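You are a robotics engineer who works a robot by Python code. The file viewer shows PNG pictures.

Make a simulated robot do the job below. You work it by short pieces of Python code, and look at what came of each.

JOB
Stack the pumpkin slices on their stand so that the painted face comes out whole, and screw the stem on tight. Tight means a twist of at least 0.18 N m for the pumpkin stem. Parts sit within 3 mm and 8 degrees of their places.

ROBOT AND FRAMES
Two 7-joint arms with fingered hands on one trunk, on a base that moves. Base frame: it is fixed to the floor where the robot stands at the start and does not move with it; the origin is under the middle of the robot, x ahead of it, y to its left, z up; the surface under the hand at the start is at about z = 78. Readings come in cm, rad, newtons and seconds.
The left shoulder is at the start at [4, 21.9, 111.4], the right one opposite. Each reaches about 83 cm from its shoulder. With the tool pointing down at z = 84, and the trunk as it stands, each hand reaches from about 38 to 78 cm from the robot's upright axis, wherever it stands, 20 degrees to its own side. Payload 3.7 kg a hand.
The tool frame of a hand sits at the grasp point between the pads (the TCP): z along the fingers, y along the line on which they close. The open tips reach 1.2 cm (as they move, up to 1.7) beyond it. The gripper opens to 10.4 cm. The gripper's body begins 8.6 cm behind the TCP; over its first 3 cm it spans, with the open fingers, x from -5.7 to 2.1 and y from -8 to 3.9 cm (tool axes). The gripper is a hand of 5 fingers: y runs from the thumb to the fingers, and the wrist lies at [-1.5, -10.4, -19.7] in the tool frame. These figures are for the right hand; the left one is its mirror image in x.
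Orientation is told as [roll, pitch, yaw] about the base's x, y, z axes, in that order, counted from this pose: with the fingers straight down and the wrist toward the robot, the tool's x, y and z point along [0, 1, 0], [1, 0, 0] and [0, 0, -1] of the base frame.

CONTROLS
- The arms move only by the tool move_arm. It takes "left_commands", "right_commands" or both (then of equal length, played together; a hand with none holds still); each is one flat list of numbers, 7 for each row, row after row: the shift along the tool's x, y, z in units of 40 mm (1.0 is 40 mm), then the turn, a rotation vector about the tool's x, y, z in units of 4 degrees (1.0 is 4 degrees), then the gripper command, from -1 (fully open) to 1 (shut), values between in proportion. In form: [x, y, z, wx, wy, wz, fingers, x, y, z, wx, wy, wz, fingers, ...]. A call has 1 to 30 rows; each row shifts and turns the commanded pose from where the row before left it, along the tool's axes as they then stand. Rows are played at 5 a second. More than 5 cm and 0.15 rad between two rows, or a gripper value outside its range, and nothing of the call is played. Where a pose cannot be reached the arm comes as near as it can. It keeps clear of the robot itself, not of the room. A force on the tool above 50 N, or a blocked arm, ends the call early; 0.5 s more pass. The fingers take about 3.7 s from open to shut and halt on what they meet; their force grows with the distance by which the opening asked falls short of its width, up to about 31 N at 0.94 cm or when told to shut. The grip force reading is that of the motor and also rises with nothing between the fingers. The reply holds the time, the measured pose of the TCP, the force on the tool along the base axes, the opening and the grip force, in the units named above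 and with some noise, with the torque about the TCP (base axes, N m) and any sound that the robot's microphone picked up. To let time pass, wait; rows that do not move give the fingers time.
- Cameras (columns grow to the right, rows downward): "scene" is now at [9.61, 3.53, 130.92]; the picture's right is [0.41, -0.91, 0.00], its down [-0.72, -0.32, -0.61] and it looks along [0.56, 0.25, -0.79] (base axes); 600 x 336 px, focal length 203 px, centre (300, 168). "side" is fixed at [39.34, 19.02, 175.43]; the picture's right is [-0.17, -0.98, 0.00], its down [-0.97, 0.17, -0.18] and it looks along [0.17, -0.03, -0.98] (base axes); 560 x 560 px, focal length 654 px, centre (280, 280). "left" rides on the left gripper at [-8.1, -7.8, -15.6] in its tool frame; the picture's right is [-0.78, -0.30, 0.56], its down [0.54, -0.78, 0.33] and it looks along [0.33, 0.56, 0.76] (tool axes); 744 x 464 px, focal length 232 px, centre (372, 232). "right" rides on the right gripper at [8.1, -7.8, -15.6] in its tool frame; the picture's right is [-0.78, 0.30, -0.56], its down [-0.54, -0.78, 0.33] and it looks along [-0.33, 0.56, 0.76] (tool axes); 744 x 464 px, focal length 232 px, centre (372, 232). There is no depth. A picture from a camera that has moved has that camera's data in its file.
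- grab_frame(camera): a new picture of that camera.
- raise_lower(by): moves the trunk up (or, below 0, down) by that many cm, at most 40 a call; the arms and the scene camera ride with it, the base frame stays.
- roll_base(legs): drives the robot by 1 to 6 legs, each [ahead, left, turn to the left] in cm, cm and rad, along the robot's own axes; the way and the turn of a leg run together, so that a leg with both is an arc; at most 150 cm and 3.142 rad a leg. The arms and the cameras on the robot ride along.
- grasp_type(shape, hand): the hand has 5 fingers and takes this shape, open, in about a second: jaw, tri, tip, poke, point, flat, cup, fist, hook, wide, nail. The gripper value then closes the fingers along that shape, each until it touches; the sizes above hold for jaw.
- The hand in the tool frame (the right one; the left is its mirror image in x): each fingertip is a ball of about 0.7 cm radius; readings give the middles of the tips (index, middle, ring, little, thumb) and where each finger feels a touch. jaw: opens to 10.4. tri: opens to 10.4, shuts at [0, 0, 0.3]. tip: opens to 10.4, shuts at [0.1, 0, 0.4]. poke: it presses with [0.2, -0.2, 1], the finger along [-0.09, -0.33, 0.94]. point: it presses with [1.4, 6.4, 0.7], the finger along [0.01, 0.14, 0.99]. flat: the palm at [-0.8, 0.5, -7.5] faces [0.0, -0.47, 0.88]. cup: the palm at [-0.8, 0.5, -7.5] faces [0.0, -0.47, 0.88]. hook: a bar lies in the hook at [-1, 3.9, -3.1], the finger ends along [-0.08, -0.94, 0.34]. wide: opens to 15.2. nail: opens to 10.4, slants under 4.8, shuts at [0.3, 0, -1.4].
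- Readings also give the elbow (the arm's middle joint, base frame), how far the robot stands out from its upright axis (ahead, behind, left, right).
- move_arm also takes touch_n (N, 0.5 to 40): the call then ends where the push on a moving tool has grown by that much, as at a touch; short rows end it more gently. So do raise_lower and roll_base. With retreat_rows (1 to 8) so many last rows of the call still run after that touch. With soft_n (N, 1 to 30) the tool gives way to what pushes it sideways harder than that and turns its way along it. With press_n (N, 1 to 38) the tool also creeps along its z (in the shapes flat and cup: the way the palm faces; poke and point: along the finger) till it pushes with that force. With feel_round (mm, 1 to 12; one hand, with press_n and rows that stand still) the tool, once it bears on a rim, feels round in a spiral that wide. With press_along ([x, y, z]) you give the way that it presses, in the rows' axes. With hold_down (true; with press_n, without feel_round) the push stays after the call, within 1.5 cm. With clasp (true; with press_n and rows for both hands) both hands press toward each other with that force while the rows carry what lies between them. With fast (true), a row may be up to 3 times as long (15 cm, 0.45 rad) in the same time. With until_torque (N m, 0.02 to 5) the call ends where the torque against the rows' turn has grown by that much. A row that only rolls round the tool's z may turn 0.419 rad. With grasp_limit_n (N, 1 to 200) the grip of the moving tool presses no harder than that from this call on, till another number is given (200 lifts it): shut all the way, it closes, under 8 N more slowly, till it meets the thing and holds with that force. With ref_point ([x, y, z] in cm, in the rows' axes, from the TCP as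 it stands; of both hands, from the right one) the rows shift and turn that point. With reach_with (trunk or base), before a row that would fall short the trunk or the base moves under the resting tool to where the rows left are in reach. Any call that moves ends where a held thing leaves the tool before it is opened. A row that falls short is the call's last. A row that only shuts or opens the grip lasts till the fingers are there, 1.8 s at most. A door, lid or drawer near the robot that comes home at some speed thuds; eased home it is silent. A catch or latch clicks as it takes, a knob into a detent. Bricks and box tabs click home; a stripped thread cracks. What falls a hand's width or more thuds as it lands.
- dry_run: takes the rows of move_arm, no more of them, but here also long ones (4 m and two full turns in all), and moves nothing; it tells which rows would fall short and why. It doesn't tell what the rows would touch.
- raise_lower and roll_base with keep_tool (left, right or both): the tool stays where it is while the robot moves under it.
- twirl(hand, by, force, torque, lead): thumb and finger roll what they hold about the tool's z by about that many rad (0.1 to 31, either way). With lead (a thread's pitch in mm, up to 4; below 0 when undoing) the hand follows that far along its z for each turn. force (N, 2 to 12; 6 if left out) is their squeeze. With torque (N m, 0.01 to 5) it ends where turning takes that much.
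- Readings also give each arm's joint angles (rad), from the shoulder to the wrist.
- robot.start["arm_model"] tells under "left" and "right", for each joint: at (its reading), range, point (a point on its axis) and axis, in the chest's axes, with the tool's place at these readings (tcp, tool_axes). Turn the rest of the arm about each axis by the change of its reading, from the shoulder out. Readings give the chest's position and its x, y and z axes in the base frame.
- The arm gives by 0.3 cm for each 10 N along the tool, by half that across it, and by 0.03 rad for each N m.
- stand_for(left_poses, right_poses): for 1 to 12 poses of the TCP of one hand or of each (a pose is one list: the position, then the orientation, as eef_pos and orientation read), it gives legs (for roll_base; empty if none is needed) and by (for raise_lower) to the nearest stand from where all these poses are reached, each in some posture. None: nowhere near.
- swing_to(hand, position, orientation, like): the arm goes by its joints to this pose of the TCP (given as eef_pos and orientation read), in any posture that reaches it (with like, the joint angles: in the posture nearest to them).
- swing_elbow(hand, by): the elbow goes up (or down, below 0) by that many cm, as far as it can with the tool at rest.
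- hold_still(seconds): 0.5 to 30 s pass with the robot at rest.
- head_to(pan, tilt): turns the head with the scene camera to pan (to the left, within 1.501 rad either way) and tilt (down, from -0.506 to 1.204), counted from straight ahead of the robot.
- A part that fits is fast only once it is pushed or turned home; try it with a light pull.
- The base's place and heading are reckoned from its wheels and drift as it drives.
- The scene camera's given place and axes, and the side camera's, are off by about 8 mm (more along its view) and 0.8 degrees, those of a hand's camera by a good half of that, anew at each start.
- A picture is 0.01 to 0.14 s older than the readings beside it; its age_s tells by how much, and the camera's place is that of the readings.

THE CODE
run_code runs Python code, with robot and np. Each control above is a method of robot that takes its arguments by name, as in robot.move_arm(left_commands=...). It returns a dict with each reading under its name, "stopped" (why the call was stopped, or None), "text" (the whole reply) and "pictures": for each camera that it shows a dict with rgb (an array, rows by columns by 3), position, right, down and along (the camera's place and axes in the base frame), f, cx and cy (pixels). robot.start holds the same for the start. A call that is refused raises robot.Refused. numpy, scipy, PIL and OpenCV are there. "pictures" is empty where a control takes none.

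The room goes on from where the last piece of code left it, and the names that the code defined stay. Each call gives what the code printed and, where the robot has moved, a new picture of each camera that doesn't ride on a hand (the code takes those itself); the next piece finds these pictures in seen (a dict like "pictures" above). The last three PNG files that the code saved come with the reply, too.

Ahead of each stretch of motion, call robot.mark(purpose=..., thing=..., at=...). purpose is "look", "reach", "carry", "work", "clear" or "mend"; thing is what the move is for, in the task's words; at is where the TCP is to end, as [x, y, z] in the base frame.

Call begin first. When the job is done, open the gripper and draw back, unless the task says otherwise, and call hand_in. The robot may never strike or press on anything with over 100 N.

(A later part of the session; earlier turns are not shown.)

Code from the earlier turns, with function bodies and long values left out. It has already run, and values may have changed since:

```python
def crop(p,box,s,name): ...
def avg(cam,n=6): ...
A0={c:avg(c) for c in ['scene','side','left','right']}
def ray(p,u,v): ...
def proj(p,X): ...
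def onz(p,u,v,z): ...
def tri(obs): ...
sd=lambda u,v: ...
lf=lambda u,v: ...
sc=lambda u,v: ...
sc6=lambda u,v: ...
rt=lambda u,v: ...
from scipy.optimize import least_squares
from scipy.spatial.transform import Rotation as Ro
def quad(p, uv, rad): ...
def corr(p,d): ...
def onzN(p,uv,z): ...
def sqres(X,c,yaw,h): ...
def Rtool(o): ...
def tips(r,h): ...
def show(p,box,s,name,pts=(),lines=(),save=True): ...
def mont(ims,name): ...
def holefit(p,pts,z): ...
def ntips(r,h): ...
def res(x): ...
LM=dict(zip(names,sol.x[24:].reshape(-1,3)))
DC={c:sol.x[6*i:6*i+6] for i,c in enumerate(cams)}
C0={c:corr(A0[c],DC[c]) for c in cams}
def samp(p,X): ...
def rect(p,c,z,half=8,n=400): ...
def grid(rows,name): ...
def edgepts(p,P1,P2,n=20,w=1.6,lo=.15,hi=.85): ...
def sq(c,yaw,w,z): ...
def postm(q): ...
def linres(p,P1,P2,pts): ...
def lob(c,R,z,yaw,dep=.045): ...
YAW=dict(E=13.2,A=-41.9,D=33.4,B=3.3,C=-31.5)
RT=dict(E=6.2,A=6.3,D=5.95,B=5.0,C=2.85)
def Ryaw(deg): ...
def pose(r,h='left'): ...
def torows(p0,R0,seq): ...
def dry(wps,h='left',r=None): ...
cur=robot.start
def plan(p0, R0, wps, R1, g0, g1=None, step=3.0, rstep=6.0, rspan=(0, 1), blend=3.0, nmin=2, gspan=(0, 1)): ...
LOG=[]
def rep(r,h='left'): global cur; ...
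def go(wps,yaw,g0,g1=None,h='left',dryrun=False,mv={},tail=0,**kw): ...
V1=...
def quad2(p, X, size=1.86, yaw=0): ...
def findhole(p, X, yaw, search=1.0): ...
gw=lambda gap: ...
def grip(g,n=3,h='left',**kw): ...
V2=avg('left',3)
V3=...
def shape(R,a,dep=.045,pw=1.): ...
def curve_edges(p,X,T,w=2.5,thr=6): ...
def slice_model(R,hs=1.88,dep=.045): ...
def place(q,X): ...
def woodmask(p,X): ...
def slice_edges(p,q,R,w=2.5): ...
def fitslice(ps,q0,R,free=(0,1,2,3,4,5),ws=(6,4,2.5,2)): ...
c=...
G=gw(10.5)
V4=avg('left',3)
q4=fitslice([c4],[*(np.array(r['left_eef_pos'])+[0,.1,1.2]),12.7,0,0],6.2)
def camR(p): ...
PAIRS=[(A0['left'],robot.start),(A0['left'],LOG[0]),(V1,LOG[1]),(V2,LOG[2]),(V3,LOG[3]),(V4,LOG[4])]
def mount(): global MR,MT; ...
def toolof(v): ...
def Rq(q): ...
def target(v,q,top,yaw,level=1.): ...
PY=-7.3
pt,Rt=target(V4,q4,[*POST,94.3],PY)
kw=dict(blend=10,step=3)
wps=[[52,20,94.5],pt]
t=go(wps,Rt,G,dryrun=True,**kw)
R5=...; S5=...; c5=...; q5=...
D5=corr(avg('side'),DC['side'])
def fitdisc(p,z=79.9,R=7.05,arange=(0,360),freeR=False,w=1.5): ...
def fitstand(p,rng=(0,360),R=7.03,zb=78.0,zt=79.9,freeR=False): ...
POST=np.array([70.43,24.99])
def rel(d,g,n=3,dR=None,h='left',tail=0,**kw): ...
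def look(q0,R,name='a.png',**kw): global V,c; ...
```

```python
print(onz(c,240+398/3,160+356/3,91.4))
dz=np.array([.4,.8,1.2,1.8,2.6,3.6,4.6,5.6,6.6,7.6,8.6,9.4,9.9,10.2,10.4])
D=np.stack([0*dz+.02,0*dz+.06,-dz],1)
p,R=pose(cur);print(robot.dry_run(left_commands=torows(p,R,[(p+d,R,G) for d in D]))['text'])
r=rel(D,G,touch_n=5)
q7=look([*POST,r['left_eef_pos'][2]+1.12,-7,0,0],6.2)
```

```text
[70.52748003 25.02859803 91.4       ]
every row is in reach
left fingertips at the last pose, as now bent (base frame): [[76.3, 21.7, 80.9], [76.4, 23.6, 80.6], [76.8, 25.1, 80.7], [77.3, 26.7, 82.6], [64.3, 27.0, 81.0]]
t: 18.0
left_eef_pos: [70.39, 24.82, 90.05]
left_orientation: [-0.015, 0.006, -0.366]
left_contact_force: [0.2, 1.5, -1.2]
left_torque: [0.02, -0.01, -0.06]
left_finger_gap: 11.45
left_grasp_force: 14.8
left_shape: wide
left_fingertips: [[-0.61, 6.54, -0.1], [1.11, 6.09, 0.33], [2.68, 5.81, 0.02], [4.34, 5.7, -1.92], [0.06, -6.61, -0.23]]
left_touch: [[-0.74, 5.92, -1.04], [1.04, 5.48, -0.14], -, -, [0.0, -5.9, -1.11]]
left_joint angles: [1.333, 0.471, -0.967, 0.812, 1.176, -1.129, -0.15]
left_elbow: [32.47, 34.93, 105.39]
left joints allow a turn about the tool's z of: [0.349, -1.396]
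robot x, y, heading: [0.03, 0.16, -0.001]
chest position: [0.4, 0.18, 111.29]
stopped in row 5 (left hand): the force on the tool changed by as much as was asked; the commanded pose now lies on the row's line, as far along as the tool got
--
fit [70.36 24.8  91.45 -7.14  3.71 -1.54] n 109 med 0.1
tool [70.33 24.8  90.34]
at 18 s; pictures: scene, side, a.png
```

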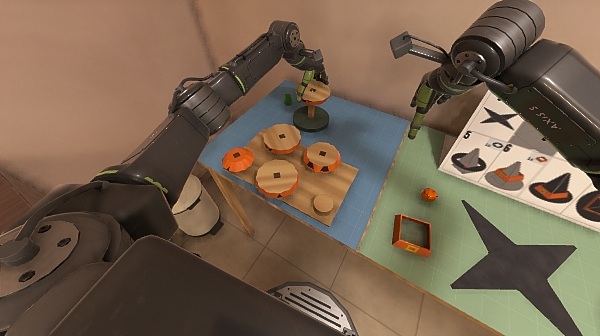

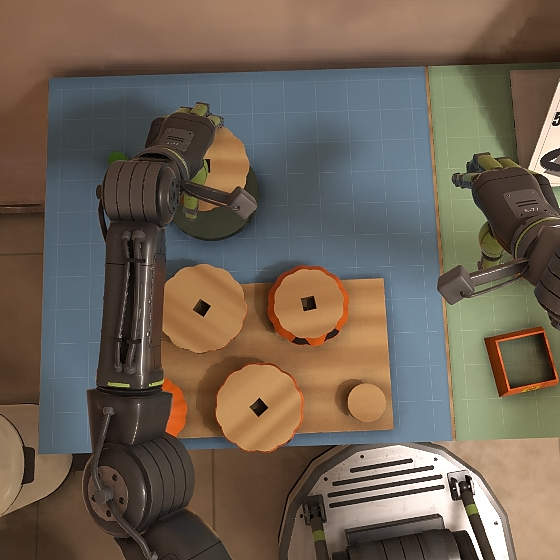

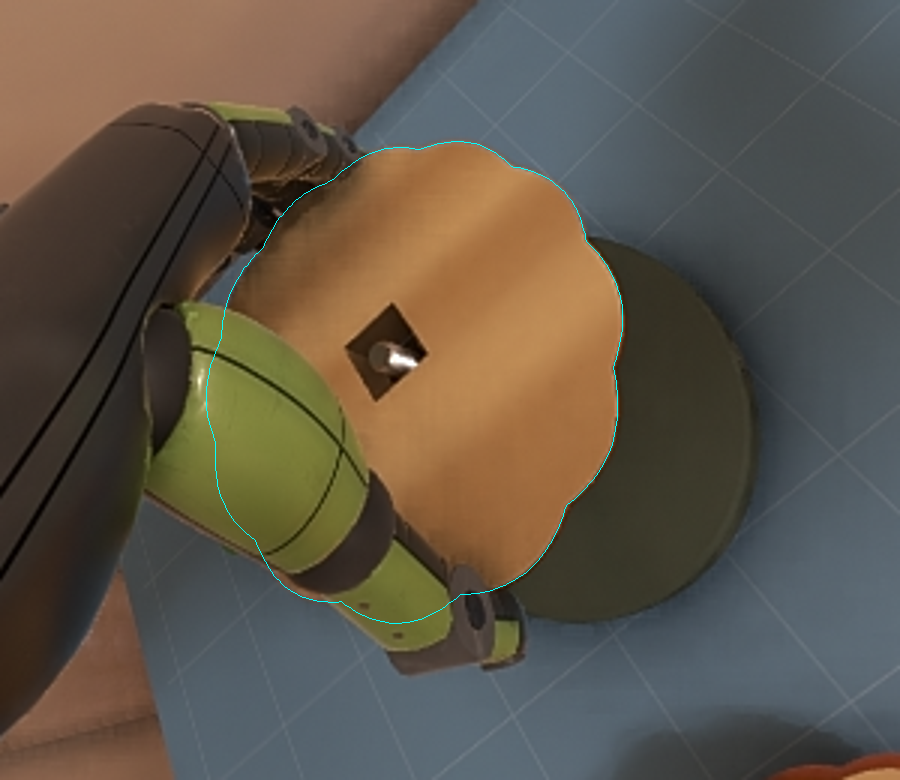

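```python
r_=robot.grab_frame(camera='left');print(r_.keys(),toolof(r_['pictures']['left'])[0])
circ=lambda cc,R,z:lob(cc,R,z,0,0)
show(c,(345,255,395,305),16,'a.png',lines=[circ(POST,.3,91.4),circ(POST,.3,89.9)])
fitstand(c,(130,300),R=7.15)
D7=corr(avg('side'),DC['side']);fitstand(D7,(150,290),R=7.15);fitstand(C0['side'],(150,290),R=7.15);fitslice([D7],q7,6.2,free=(0,1,3))
```

```text
dict_keys(['stopped', 'text', 'taken', 'pictures']) [70.3269709  24.80181652 90.3379191 ]
stand [70.36 24.96  7.15] 81 0.39
stand [70.52 24.96  7.15] 63 0.2
stand [70.52 25.01  7.15] 64 0.41
fit [70.48 24.85 91.45 -7.19  3.71 -1.54] n 65 med 0.1
at 18 s; pictures: a.png
```

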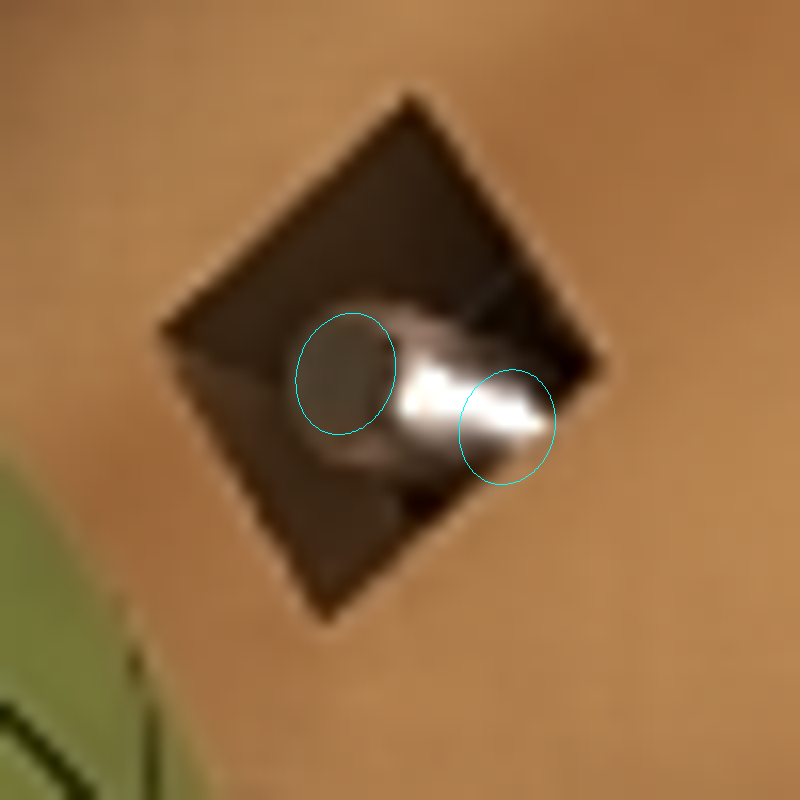

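```python
def servo(q,top,g,yaw=None,level=1.,n=3,**kw):
    pt,Rt=target(V,q,top,PY if yaw is None else yaw,level);p,R=toolof(V);print('d',(pt-p).round(2))
    return rel(pt-p,g,n=n,dR=Rt@R.T,**kw)
robot.mark(purpose='mend',thing='bottom pumpkin slice',at=[70.4,25,90.3])
r=servo(q7,[70.43,25.01,91.45],G,level=.9)
q8=look([*POST,91.45,-7,0,0],6.2)
```

```text
d [ 0.04  0.14 -0.  ]
t: 19.0
left_eef_pos: [70.49, 25.03, 90.07]
left_orientation: [-0.084, 0.008, -0.373]
left_contact_force: [-1.9, 0.8, -0.8]
left_torque: [0.03, 0.0, -0.02]
left_finger_gap: 11.45
left_grasp_force: 15.4
left_shape: wide
left_fingertips: [[-0.61, 6.53, -0.09], [1.11, 6.09, 0.33], [2.68, 5.81, 0.02], [4.34, 5.7, -1.92], [0.06, -6.61, -0.23]]
left_touch: [[-0.76, 5.87, -1.01], [0.99, 5.49, -0.14], -, -, [0.03, -5.97, -1.08]]
left_joint angles: [1.34, 0.45, -0.93, 0.724, 1.237, -1.141, -0.218]
left_elbow: [32.65, 34.27, 105.67]
left joints allow a turn about the tool's z of: [0.175, -1.396]
robot x, y, heading: [0.03, 0.16, -0.001]
chest position: [0.41, 0.14, 111.29]
--
fit [70.51 24.97 91.18 -7.34 -1.06  0.71] n 115 med 0.1
tool [70.46 24.91 90.06]
at 19 s; pictures: scene, side, a.png
```

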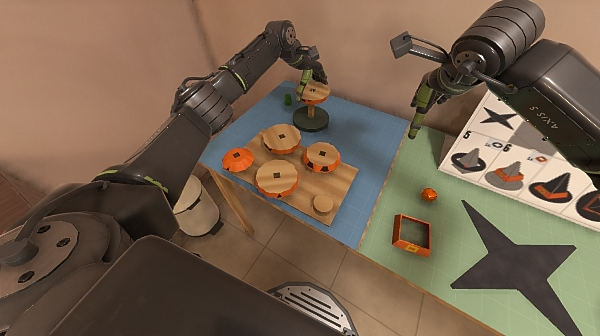

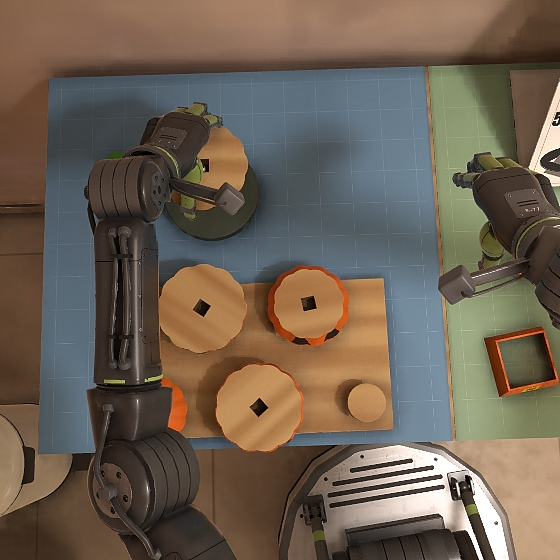

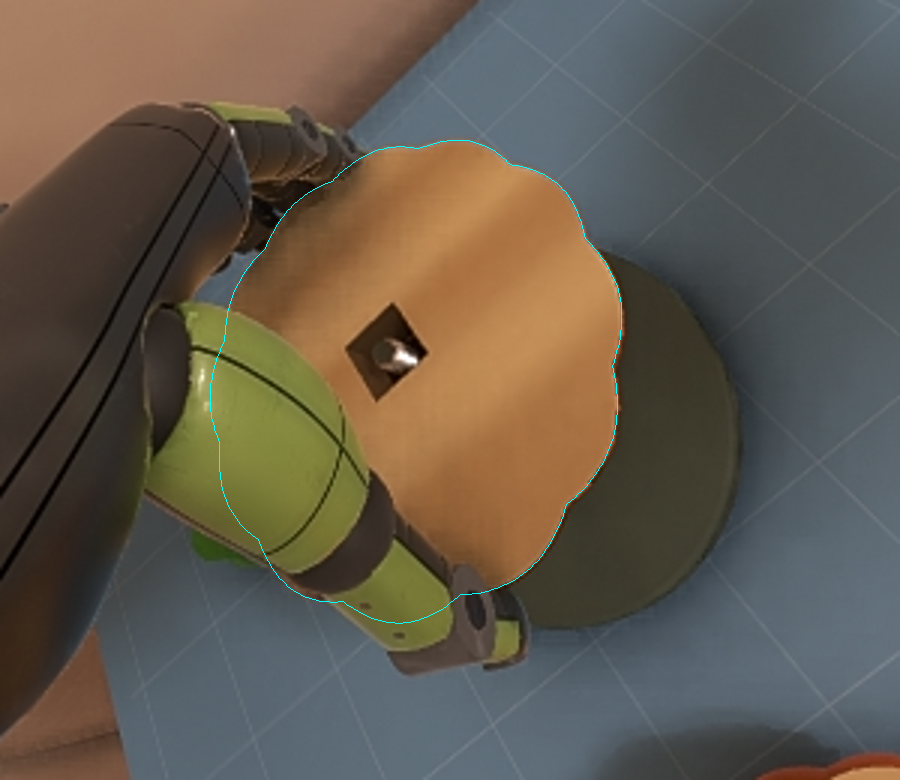

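```python
robot.mark(purpose='carry',thing='bottom pumpkin slice',at=[70.4,25,80.9])
dz=np.array([.4,.9,1.5,2.3,3.3,4.3,5.3,6.3,7.3,8.1,8.7,9.0,9.2])
D=np.stack([0*dz-.04,0*dz+.05,-dz],1)
r=rel(D,G,dR=Ro.from_euler('xy',[1,-.4],degrees=True).as_matrix(),touch_n=6)
q9=look([*POST,r['left_eef_pos'][2]+1.12,-7,0,0],6.2)
```

```text
t: 22.9
left_eef_pos: [70.5, 24.98, 83.04]
left_orientation: [-0.068, 0.004, -0.374]
left_contact_force: [0.7, 0.1, 1.2]
left_torque: [-0.01, 0.05, -0.02]
left_finger_gap: 11.45
left_grasp_force: 14.4
left_shape: wide
left_fingertips: [[-0.62, 6.47, -0.03], [1.02, 5.85, 0.27], [2.68, 5.81, 0.02], [4.34, 5.7, -1.92], [0.06, -6.61, -0.23]]
left_touch: [[-0.73, 5.86, -1.11], [0.98, 5.46, -0.1], -, -, [0.0, -5.99, -1.13]]
left_joint angles: [1.229, 0.422, -0.915, 0.675, 1.213, -1.016, -0.279]
left_elbow: [32.44, 33.76, 102.47]
left joints allow a turn about the tool's z of: [0.175, -1.396]
robot x, y, heading: [0.03, 0.16, -0.001]
chest position: [0.37, 0.14, 111.29]
stopped in row 11 (left hand): the force on the tool changed by as much as was asked; the commanded pose now lies on the row's line, as far along as the tool got
--
fit [70.36 25.03 84.08 -7.41 -0.09 -0.18] n 95 med 0.11
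tool [70.3  25.01 83.02]
at 23 s; pictures: scene, side, a.png
```

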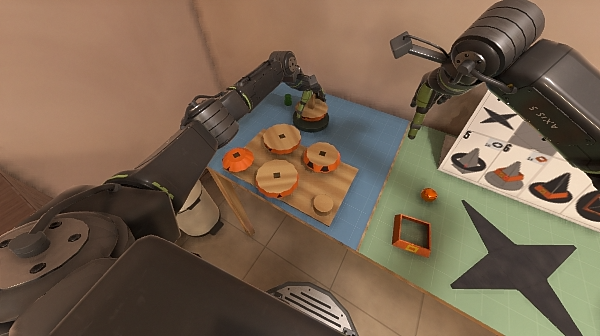

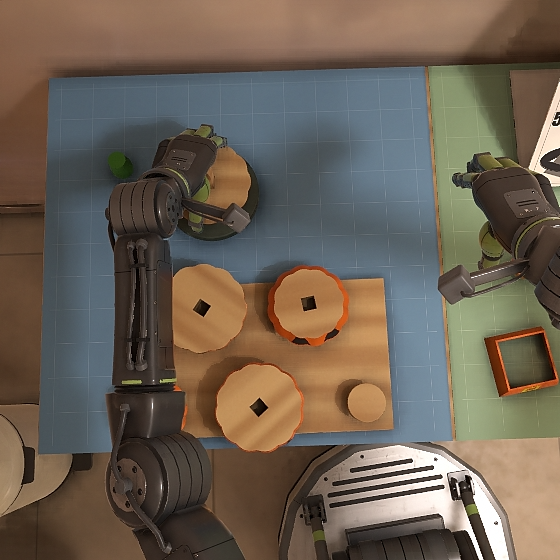

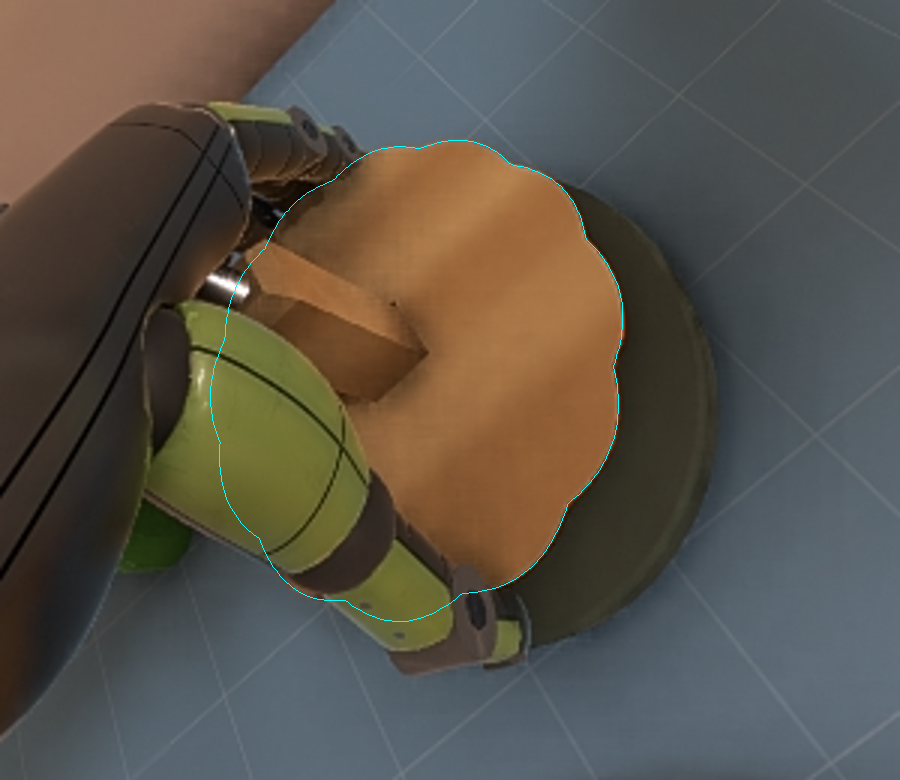

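```python
robot.mark(purpose='clear',thing='bottom pumpkin slice',at=[70.4,25,93])
rows=[]
for g in (11.6,12.0,12.4,12.9,13.5,14.2): rows+=[0,0,0,0,0,0,gw(g)]
r=robot.move_arm(left_commands=rows);rep(r)
q10=look([*POST,81.9,-7,0,0],6.2)
```

```text
t: 25.4
left_eef_pos: [70.46, 24.99, 83.03]
left_orientation: [-0.068, 0.008, -0.373]
left_contact_force: [1.6, -0.1, 2.3]
left_mean force: [1.31, -0.16, 2.15]
left_torque: [0.02, 0.11, 0.02]
left_finger_gap: 14.16
left_grasp_force: 0.1
left_shape: wide
left_fingertips: [[-0.52, 7.77, -1.03], [1.17, 7.75, -0.86], [2.85, 7.85, -1.25], [4.39, 7.36, -3.3], [-0.04, -7.88, -0.98]]
left_joint angles: [1.227, 0.422, -0.915, 0.675, 1.213, -1.018, -0.279]
left_elbow: [32.44, 33.76, 102.47]
left joints allow a turn about the tool's z of: [0.175, -1.396]
robot x, y, heading: [0.03, 0.16, -0.001]
chest position: [0.37, 0.11, 111.3]
--
fit [70.35 25.11 81.89 -7.2  -0.33 -0.35] n 109 med 0.09
tool [70.26 25.03 83.01]
at 25 s; pictures: scene, side, a.png
```

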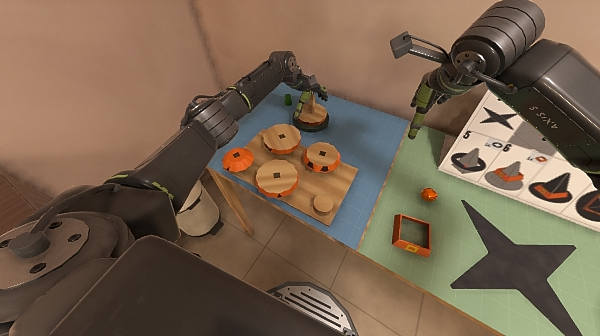

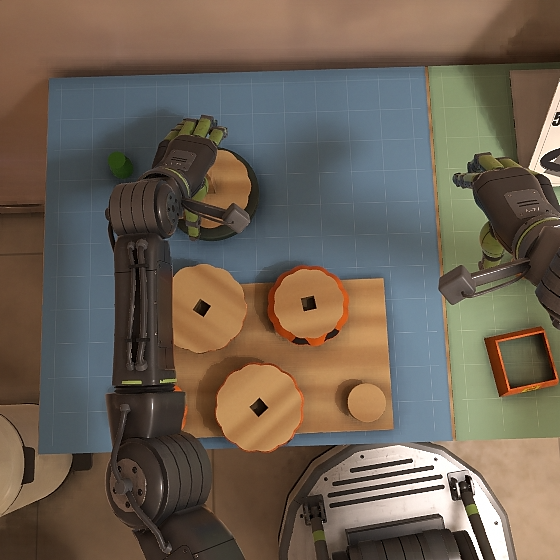

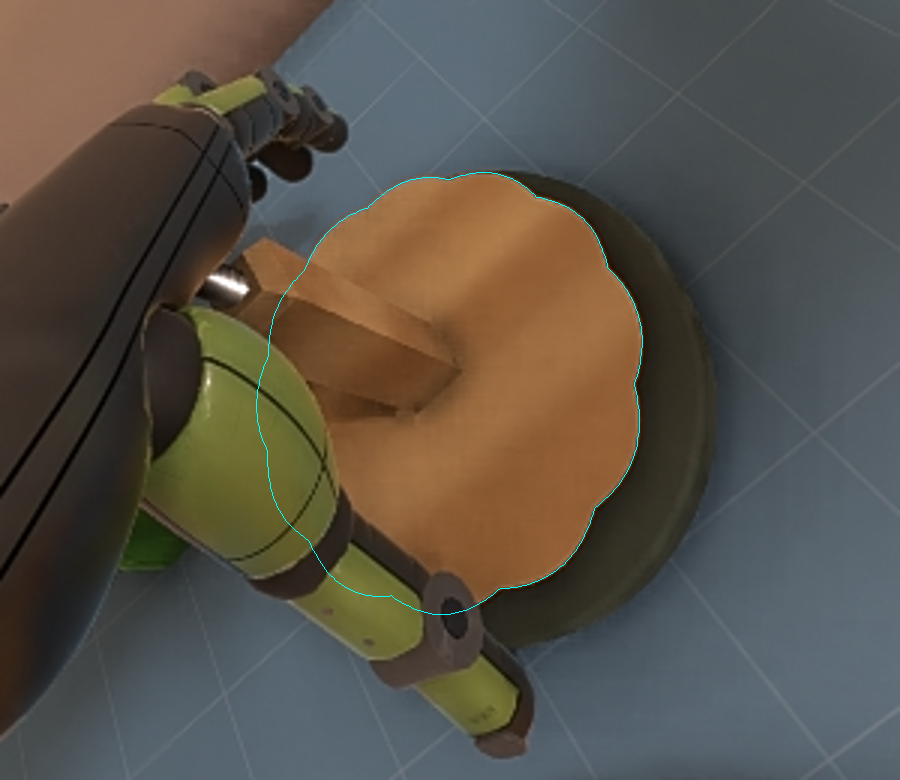

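```python
def tcp_for(cxy,yaw,z,off=.3):
    R=Ryaw(yaw);return np.array([cxy[0],cxy[1],z])-R[:,0]*off
ya=-26.7;pa=tcp_for([52.68,28.47],ya,85.5)
robot.mark(purpose='reach',thing='mouth pumpkin slice',at=[pa[0],pa[1],82.55])
wps=[[70.4,25,94],[pa[0],pa[1],94],pa];kw=dict(blend=[4,7],rspan=(.15,.9),step=3)
t=go(wps,ya,gw(14.2),gw(14.4),dryrun=True,**kw);print(t)
if 'every row' in t[1]:
    r=go(wps,ya,gw(14.2),gw(14.4),**kw)
    q=look([52.7,28.47,83.5,YAW['A'],0,0],6.3)
```

```text
(14, 'every row is in reach\nleft fingertips at the last pose, as now bent (base frame): [[59.3, 24.2, 86.3], [60.0, 25.7, 86.2], [60.9, 27.2, 86.6], [61.2, 28.8, 88.6], [45.5, 31.7, 86.3]]')
t: 28.9
left_eef_pos: [52.45, 28.07, 85.23]
left_orientation: [-0.001, 0.0, -0.462]
left_contact_force: [-1.0, -0.1, 0.4]
left_torque: [0.01, 0.0, 0.02]
left_finger_gap: 14.36
left_grasp_force: 0.0
left_shape: wide
left_fingertips: [[-0.56, 7.9, -1.08], [1.1, 7.91, -0.98], [2.8, 7.97, -1.31], [4.5, 7.58, -3.38], [0.0, -8.03, -1.09]]
left_joint angles: [0.887, 1.037, -0.862, 1.77, 1.178, -1.082, 0.141]
left_elbow: [18.28, 48.5, 101.29]
left joints allow a turn about the tool's z of: [2.793, -2.967]
robot x, y, heading: [0.03, 0.16, -0.001]
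chest position: [0.27, 0.13, 111.44]
--
fit [ 52.69  28.53  83.65 -41.53  -0.25  -0.35] n 135 med 0.1
tool [52.42 28.08 85.37]
at 29 s; pictures: scene, side, a.png
```

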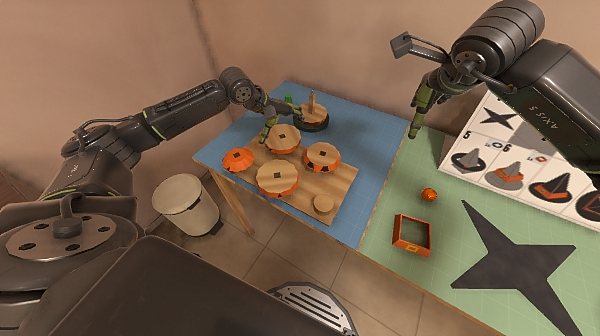

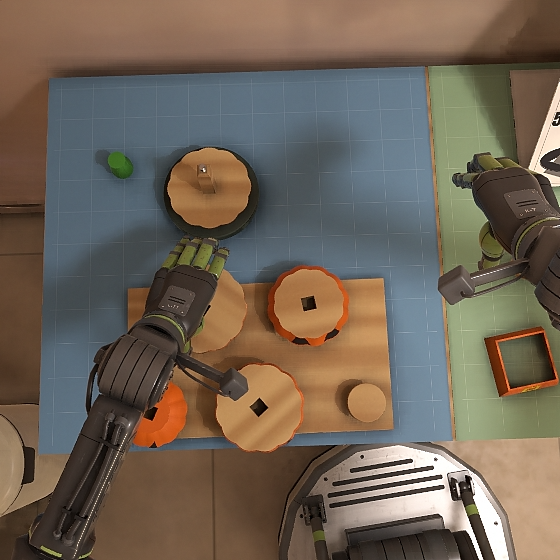

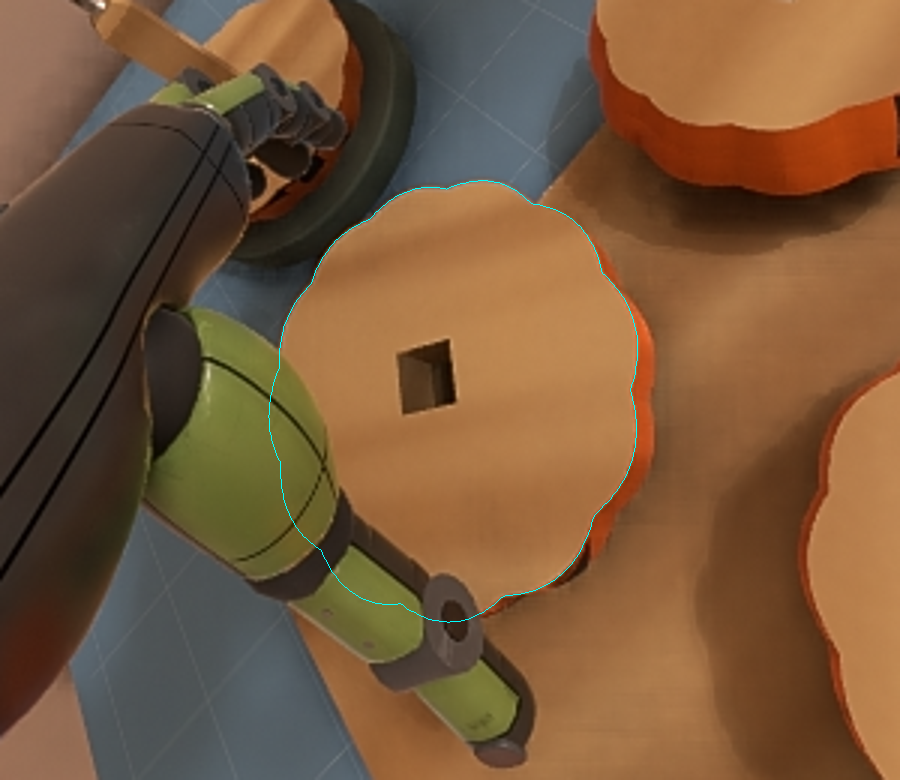

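```python
RT['A']=6.33
q=fitslice([c],q,6.33)
d=tcp_for(q[:2],ya,82.55,.25)-toolof(V)[0];print(d)
r=rel(np.outer([.25,.65,.9,1],d),gw(14.2))
G=gw(10.8)
r=grip(G,4,grasp_limit_n=15)
if 11.2<r['left_finger_gap']<12.8:
    robot.mark(purpose='carry',thing='mouth pumpkin slice',at=[70.4,25,83.2])
    r=rel([[0,0,.6],[0,0,1.8],[.1,0,3.4],[.3,0,4.5]],G)
    q=look([*(np.array(r['left_eef_pos'])+[.1,.2,.95]),YAW['A'],0,0],6.33)
```

```text
fit [ 52.74  28.55  83.57 -41.51  -0.24  -0.34] n 135 med 0.1
[ 0.20725895  0.24614904 -2.81652609]
t: 30.1
left_eef_pos: [52.74, 28.34, 82.48]
left_orientation: [-0.001, 0.0, -0.462]
left_contact_force: [-0.6, -0.3, -0.1]
left_torque: [0.0, 0.03, 0.04]
left_finger_gap: 14.26
left_grasp_force: 0.1
left_shape: wide
left_fingertips: [[-0.56, 7.86, -0.97], [1.1, 7.77, -0.87], [2.84, 7.92, -1.34], [4.5, 7.43, -3.32], [-0.03, -7.86, -0.93]]
left_joint angles: [0.834, 1.026, -0.874, 1.73, 1.155, -1.016, 0.112]
left_elbow: [17.96, 48.1, 100.4]
left joints allow a turn about the tool's z of: [2.793, -2.967]
robot x, y, heading: [0.03, 0.16, -0.001]
chest position: [0.27, 0.13, 111.44]
--
t: 31.9
left_eef_pos: [52.69, 28.39, 82.54]
left_orientation: [-0.001, 0.002, -0.465]
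left_contact_force: [-0.4, 2.0, 4.3]
left_mean force: [-0.07, 0.71, 1.82]
left_torque: [0.0, 0.11, -0.05]
left_finger_gap: 11.36
left_grasp_force: 15.0
left_shape: wide
left_fingertips: [[-0.6, 6.65, 0.01], [1.1, 6.34, 0.2], [2.89, 5.85, 0.06], [4.3, 5.48, -1.74], [-0.12, -6.82, -0.34]]
left_touch: [[-0.74, 5.95, -1.02], [0.94, 5.74, 0.2], [2.6, 5.24, 0.02], -, [-0.08, -6.22, -1.01]]
left_joint angles: [0.84, 1.025, -0.874, 1.726, 1.161, -1.023, 0.108]
left_elbow: [18.26, 48.3, 100.44]
left joints allow a turn about the tool's z of: [2.793, -2.967]
robot x, y, heading: [0.03, 0.16, -0.001]
chest position: [0.22, 0.14, 111.44]
--
t: 33.3
left_eef_pos: [53.16, 28.41, 86.88]
left_orientation: [-0.002, -0.002, -0.463]
left_contact_force: [0.1, 0.4, -1.0]
left_torque: [0.01, -0.01, -0.01]
left_finger_gap: 11.41
left_grasp_force: 14.8
left_shape: wide
left_fingertips: [[-0.75, 6.35, 0.01], [1.11, 6.25, 0.33], [2.77, 5.7, -0.01], [4.3, 5.48, -1.74], [0.11, -7.03, -0.4]]
left_touch: [[-0.69, 5.66, -0.91], [0.91, 5.71, 0.16], [2.6, 5.18, 0.03], -, [-0.05, -6.29, -0.97]]
left_joint angles: [0.937, 1.033, -0.873, 1.742, 1.211, -1.107, 0.12]
left_elbow: [19.21, 47.99, 102.05]
left joints allow a turn about the tool's z of: [2.793, -2.967]
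robot x, y, heading: [0.03, 0.16, -0.001]
chest position: [0.2, 0.05, 111.38]
--
fit [ 52.97  28.52  87.81 -41.88   1.24  -0.41] n 109 med 0.1
tool [53.14 28.48 86.86]
at 33 s; pictures: scene, side, a.png
```

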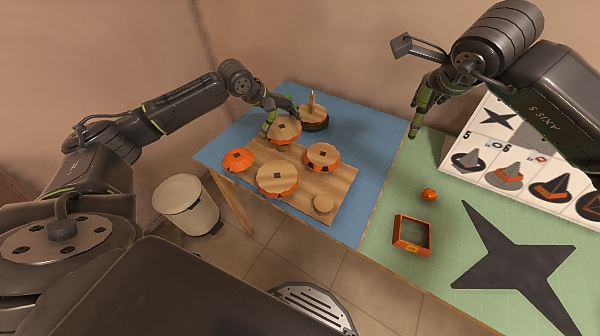

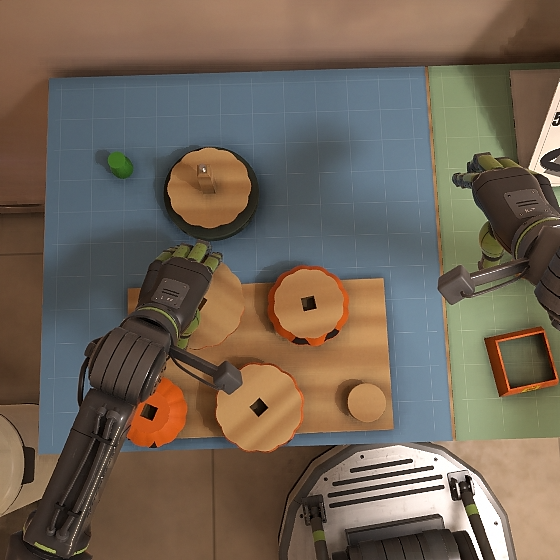

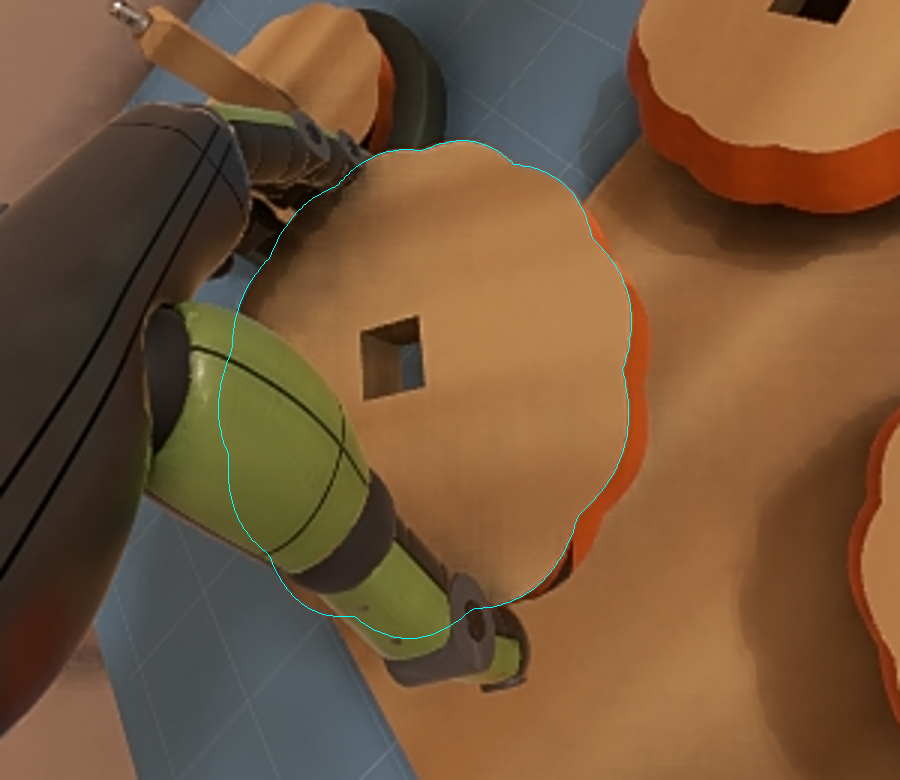

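```python
POST=np.array([70.42,25.02])
pt,Rt=target(V,q,[*POST,94.1],PY);print(pt)
wps=[[55.5,27.9,93.9],[67,25.5,93.9],pt];kw=dict(blend=[5,3],step=2.5)
t=go(wps,Rt,G,dryrun=True,**kw);print(t)
if 'every row' in t[1]:
    r=go(wps,Rt,G,**kw)
    q=look([*POST,94.1,PY,0,0],6.33)
    qb=fitstand(c,(150,320),R=7.15)
    fitslice([corr(avg('side',3),DC['side'])],q,6.33,free=(0,1,3))
    if np.linalg.norm(q[:2]-POST)<.6:
        r=servo(q,[*POST,92.05],G,touch_n=5)
        q=look([*POST,92.05,PY,0,0],6.33)
        show(c,(345,255,395,305),12,'b.png',lines=[circ(POST,.3,91.4)])
```

```text
[70.59717502 25.06067966 93.14946891]
(11, 'every row is in reach\nleft fingertips at the last pose, as now bent (base frame): [[76.9, 25.2, 93.3], [76.5, 27.0, 93.0], [75.8, 28.5, 93.2], [75.3, 30.1, 95.0], [63.6, 24.2, 93.6]]')
t: 36.2
left_eef_pos: [70.59, 25.05, 93.27]
left_orientation: [-0.015, -0.009, 0.143]
left_contact_force: [-0.4, 0.0, -0.9]
left_torque: [0.01, 0.0, 0.0]
left_finger_gap: 11.37
left_grasp_force: 14.7
left_shape: wide
left_fingertips: [[-0.6, 6.35, 0.05], [1.13, 6.09, 0.27], [2.79, 5.61, 0.01], [4.3, 5.48, -1.74], [0.0, -7.02, -0.35]]
left_touch: [[-0.54, 5.65, -0.89], [0.86, 5.64, 0.2], [2.6, 5.1, 0.02], -, [-0.09, -6.41, -1.06]]
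left_joint angles: [1.333, 0.459, -0.949, 0.991, 0.775, -1.285, 0.539]
left_elbow: [32.74, 34.64, 105.68]
left joints allow a turn about the tool's z of: [0.873, -0.873]
robot x, y, heading: [0.03, 0.16, -0.001]
chest position: [0.29, -0.01, 111.26]
--
fit [70.26 24.99 94.27 -6.62  0.12 -0.41] n 109 med 0.1
tool [70.46 25.05 93.33]
stand [70.29 25.02  7.15] 83 0.22
fit [70.5  24.96 94.27 -6.33  0.12 -0.41] n 44 med 0.11
d [ 0.16  0.02 -2.22]
t: 37.6
left_eef_pos: [70.7, 24.96, 91.0]
left_orientation: [-0.019, -0.001, 0.133]
left_contact_force: [-0.3, 0.2, -1.4]
left_torque: [0.0, 0.03, 0.03]
left_finger_gap: 11.37
left_grasp_force: 14.8
left_shape: wide
left_fingertips: [[-0.6, 6.35, 0.05], [1.13, 6.09, 0.27], [2.79, 5.61, 0.01], [4.3, 5.48, -1.74], [0.0, -7.02, -0.35]]
left_touch: [[-0.62, 5.72, -1.0], [0.94, 5.75, 0.18], [2.69, 5.07, -0.03], -, [-0.06, -6.4, -0.98]]
left_joint angles: [1.3, 0.45, -0.948, 0.969, 0.771, -1.244, 0.525]
left_elbow: [32.49, 34.27, 105.14]
left joints allow a turn about the tool's z of: [0.873, -0.873]
robot x, y, heading: [0.03, 0.16, -0.001]
chest position: [0.3, -0.01, 111.26]
--
fit [70.51 25.02 92.06 -7.04 -0.15  0.22] n 108 med 0.11
tool [70.72 25.08 91.09]
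at 38 s; pictures: scene, side, a.png, b.png
```

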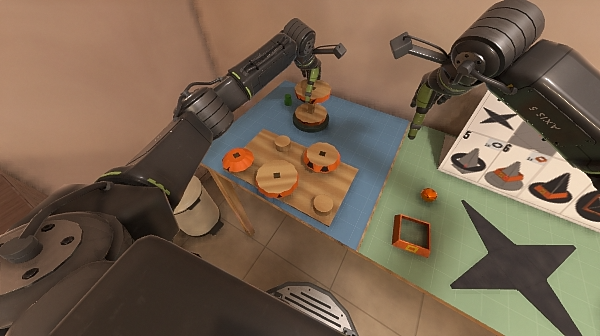

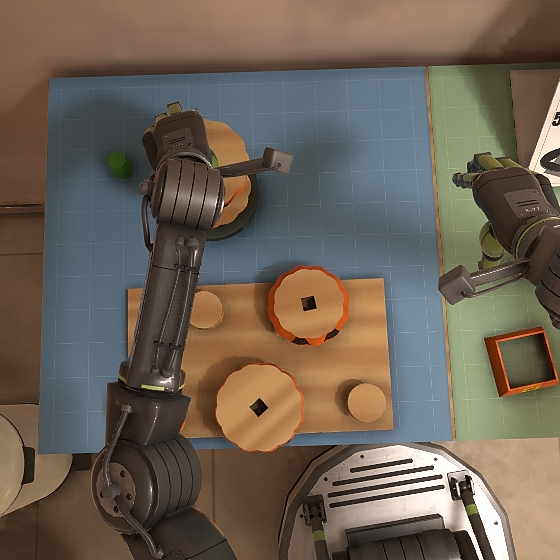

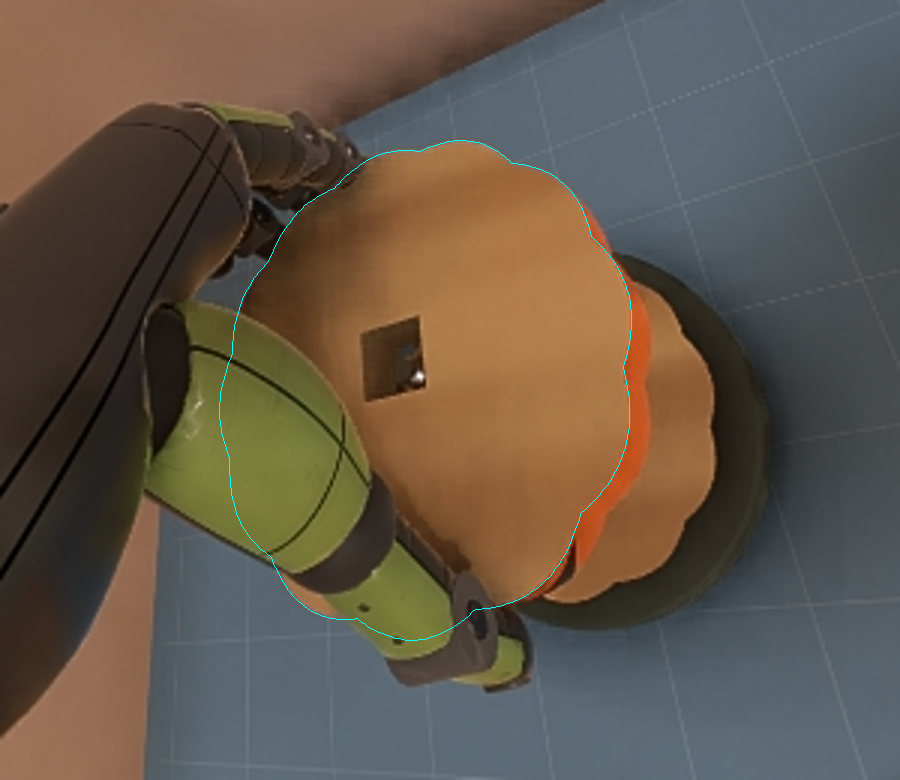

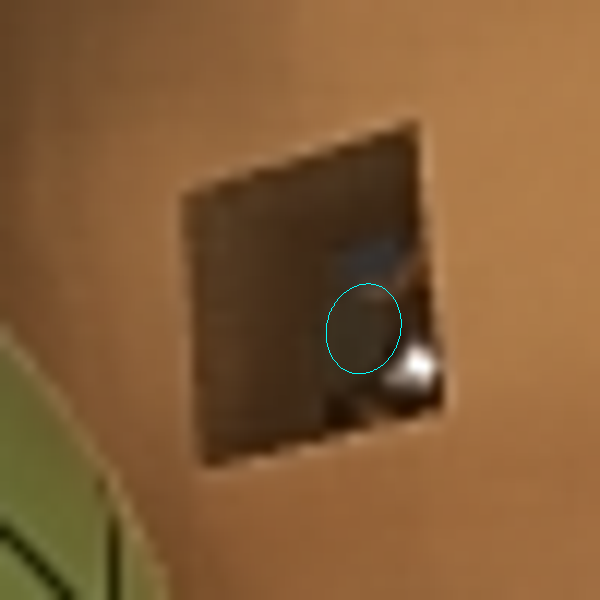

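```python
dx=np.array([70.34,25.04])-q[:2]
r=rel([[*dx,-.15],[*dx,-.4],[*dx,-.7],[*dx,-1.1]],G,touch_n=5)
q=look([*POST,r['left_eef_pos'][2]+1,PY,0,0],6.33)
def slide(q,ztop,G,dxy=(0,0),tn=6):
    L=q[2]-ztop;n=int(np.ceil(L/.9))+2
    w=np.minimum(1,np.minimum(np.arange(1,n+1)/2,np.arange(n,0,-1)/3));u=np.cumsum(w)/w.sum()
    return rel(np.stack([0*u+dxy[0],0*u+dxy[1],-L*u],1),G,touch_n=tn)
if r['stopped'] is None and q[2]<91.2 and max(abs(q[4:]))<2:
    r=slide(q,84.15,G)
    q=look([*POST,r['left_eef_pos'][2]+1,PY,0,0],6.33)
```

```text
t: 38.9
left_eef_pos: [70.58, 24.94, 90.13]
left_orientation: [-0.019, 0.003, 0.124]
left_contact_force: [0.4, 1.8, 0.6]
left_torque: [0.02, -0.04, 0.05]
left_finger_gap: 11.38
left_grasp_force: 14.6
left_shape: wide
left_fingertips: [[-0.6, 6.35, 0.05], [1.13, 6.09, 0.27], [2.79, 5.61, 0.01], [4.3, 5.48, -1.74], [0.09, -7.12, -0.37]]
left_touch: [[-0.71, 5.76, -0.86], [0.88, 5.7, 0.2], [2.57, 5.11, 0.02], -, [-0.05, -6.39, -1.02]]
left_joint angles: [1.295, 0.463, -0.981, 0.974, 0.791, -1.22, 0.534]
left_elbow: [32.22, 34.77, 104.63]
left joints allow a turn about the tool's z of: [0.873, -1.047]
robot x, y, heading: [0.03, 0.16, -0.001]
chest position: [0.41, 0.05, 111.14]
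--
fit [70.3  24.99 91.03 -7.86  0.65  0.54] n 112 med 0.11
tool [70.52 25.02 90.08]
t: 42.2
left_eef_pos: [70.59, 25.06, 82.99]
left_orientation: [-0.021, -0.002, 0.127]
left_contact_force: [0.8, 1.9, -0.1]
left_torque: [0.03, -0.02, 0.03]
left_finger_gap: 11.45
left_grasp_force: 14.6
left_shape: wide
left_fingertips: [[-0.6, 6.35, 0.05], [1.13, 6.09, 0.27], [2.79, 5.61, 0.01], [4.3, 5.48, -1.74], [0.0, -7.0, -0.43]]
left_touch: [[-0.62, 5.74, -0.86], [0.96, 5.67, 0.22], [2.51, 5.09, 0.05], -, [-0.13, -6.4, -1.06]]
left_joint angles: [1.183, 0.443, -0.986, 0.927, 0.742, -1.089, 0.55]
left_elbow: [31.4, 33.99, 101.3]
left joints allow a turn about the tool's z of: [0.698, -0.873]
robot x, y, heading: [0.03, 0.16, -0.001]
chest position: [0.41, 0.04, 111.14]
--
fit [70.35 25.01 84.15 -7.61 -0.34  0.28] n 79 med 0.18
tool [70.56 25.04 83.22]
at 42 s; pictures: scene, side, a.png
```

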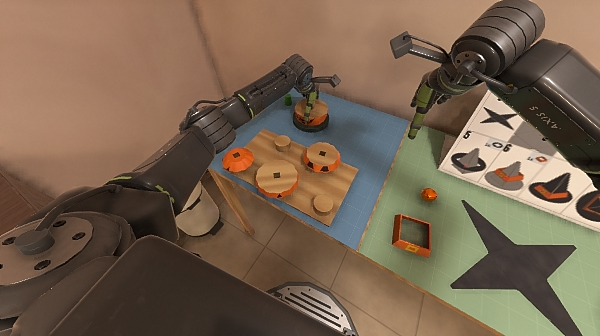

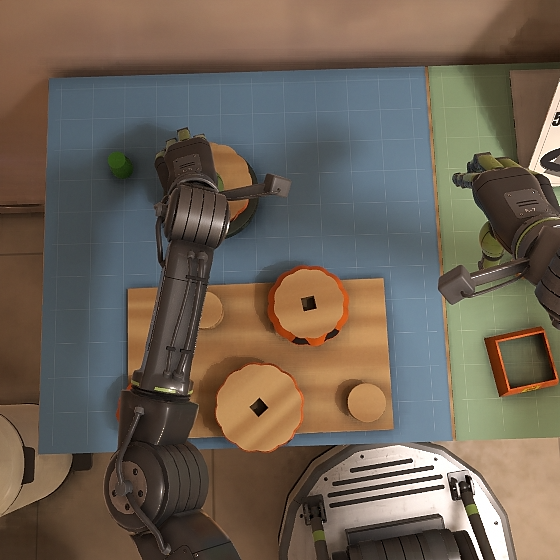

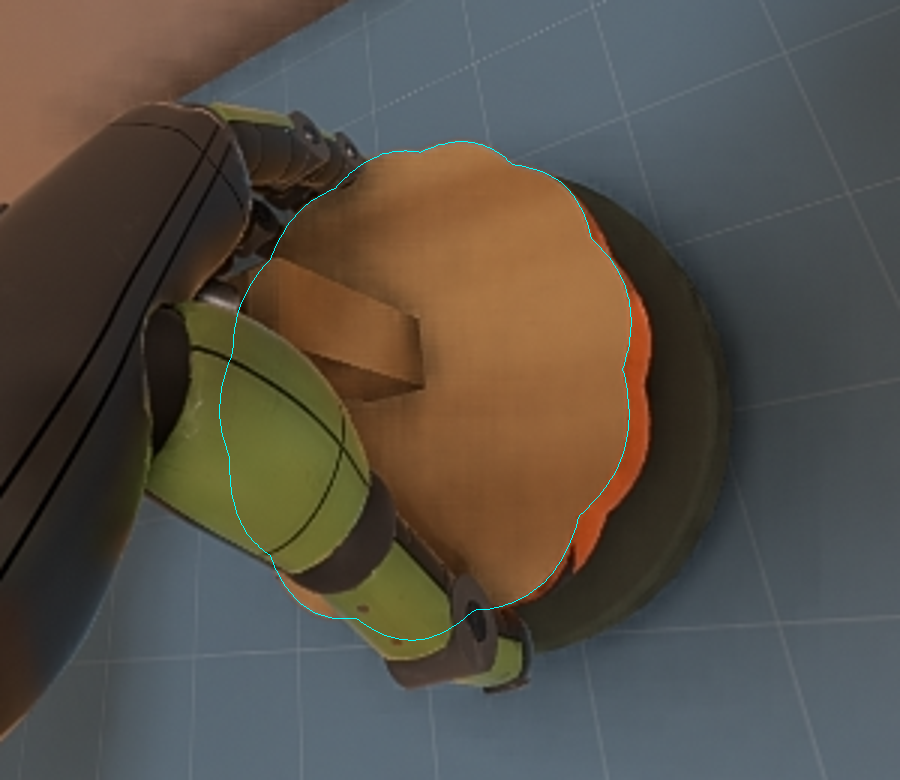

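```python
def release(gaps,gf=gw):
    rows=[]
    for g in gaps: rows+=[0,0,0,0,0,0,gf(g)]
    r=robot.move_arm(left_commands=rows);rep(r);return r
robot.mark(purpose='clear',thing='mouth pumpkin slice',at=[70.5,25,93])
release((11.8,12.8,14.0))
q=look([*POST,83.9,PY,0,0],6.33,'b.png')
yd=18.3;pa=tcp_for([37.88,22.72],yd,85.5,.25)
wps=[[70.5,25,94],[pa[0]+3,pa[1],94],pa];kw=dict(blend=[4,10],rspan=(.15,.9),step=3.2)
t=go(wps,yd,gw(14.0),gw(14.3),dryrun=True,**kw);print(t)
if 'every row' in t[1] and abs(q[2]-83.9)<.2:
    robot.mark(purpose='reach',thing='nose pumpkin slice',at=[pa[0],pa[1],82.2])
    r=go(wps,yd,gw(14.0),gw(14.3),**kw)
    q=look([37.88,22.72,83.5,YAW['D'],0,0],5.95)
```

```text
t: 43.8
left_eef_pos: [70.57, 25.01, 82.95]
left_orientation: [-0.02, 0.0, 0.127]
left_contact_force: [0.1, -0.2, 0.1]
left_mean force: [0.58, 0.2, 0.14]
left_torque: [-0.02, 0.0, -0.01]
left_finger_gap: 14.12
left_grasp_force: 0.0
left_shape: wide
left_fingertips: [[-0.63, 7.63, -0.87], [1.05, 7.66, -0.83], [2.9, 7.67, -1.18], [4.4, 7.09, -2.98], [-0.03, -7.95, -1.14]]
left_joint angles: [1.183, 0.442, -0.986, 0.923, 0.744, -1.087, 0.548]
left_elbow: [31.4, 33.99, 101.3]
left joints allow a turn about the tool's z of: [0.698, -0.873]
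robot x, y, heading: [0.03, 0.16, -0.001]
chest position: [0.38, 0.01, 111.14]
--
fit [70.25 25.07 83.96 -7.47 -0.16 -0.27] n 96 med 0.16
tool [70.45 25.04 83.07]
(17, 'every row is in reach\nleft fingertips at the last pose, as now bent (base frame): [[45.3, 24.4, 86.5], [44.8, 26.1, 86.4], [44.3, 27.7, 86.8], [43.2, 29.0, 88.6], [30.4, 20.1, 86.7]]')
t: 47.6
left_eef_pos: [37.98, 22.49, 85.87]
left_orientation: [0.002, 0.005, 0.318]
left_contact_force: [-0.2, -0.8, 0.3]
left_torque: [0.01, 0.02, 0.02]
left_finger_gap: 14.26
left_grasp_force: 0.0
left_shape: wide
left_fingertips: [[-0.65, 7.84, -1.04], [1.13, 7.83, -0.88], [2.84, 7.84, -1.31], [4.4, 7.41, -3.35], [-0.01, -7.97, -1.08]]
left_joint angles: [0.838, 1.012, -1.019, 2.463, 0.604, -1.78, 1.48]
left_elbow: [18.27, 48.09, 99.78]
left joints allow a turn about the tool's z of: [4.538, -1.222]
robot x, y, heading: [0.03, 0.16, -0.001]
chest position: [0.2, 0.18, 111.22]
--
fit [37.85 22.73 83.62 33.4   0.13 -0.19] n 141 med 0.09
tool [38.   22.6  85.86]
at 48 s; pictures: scene, side, b.png, a.png
```

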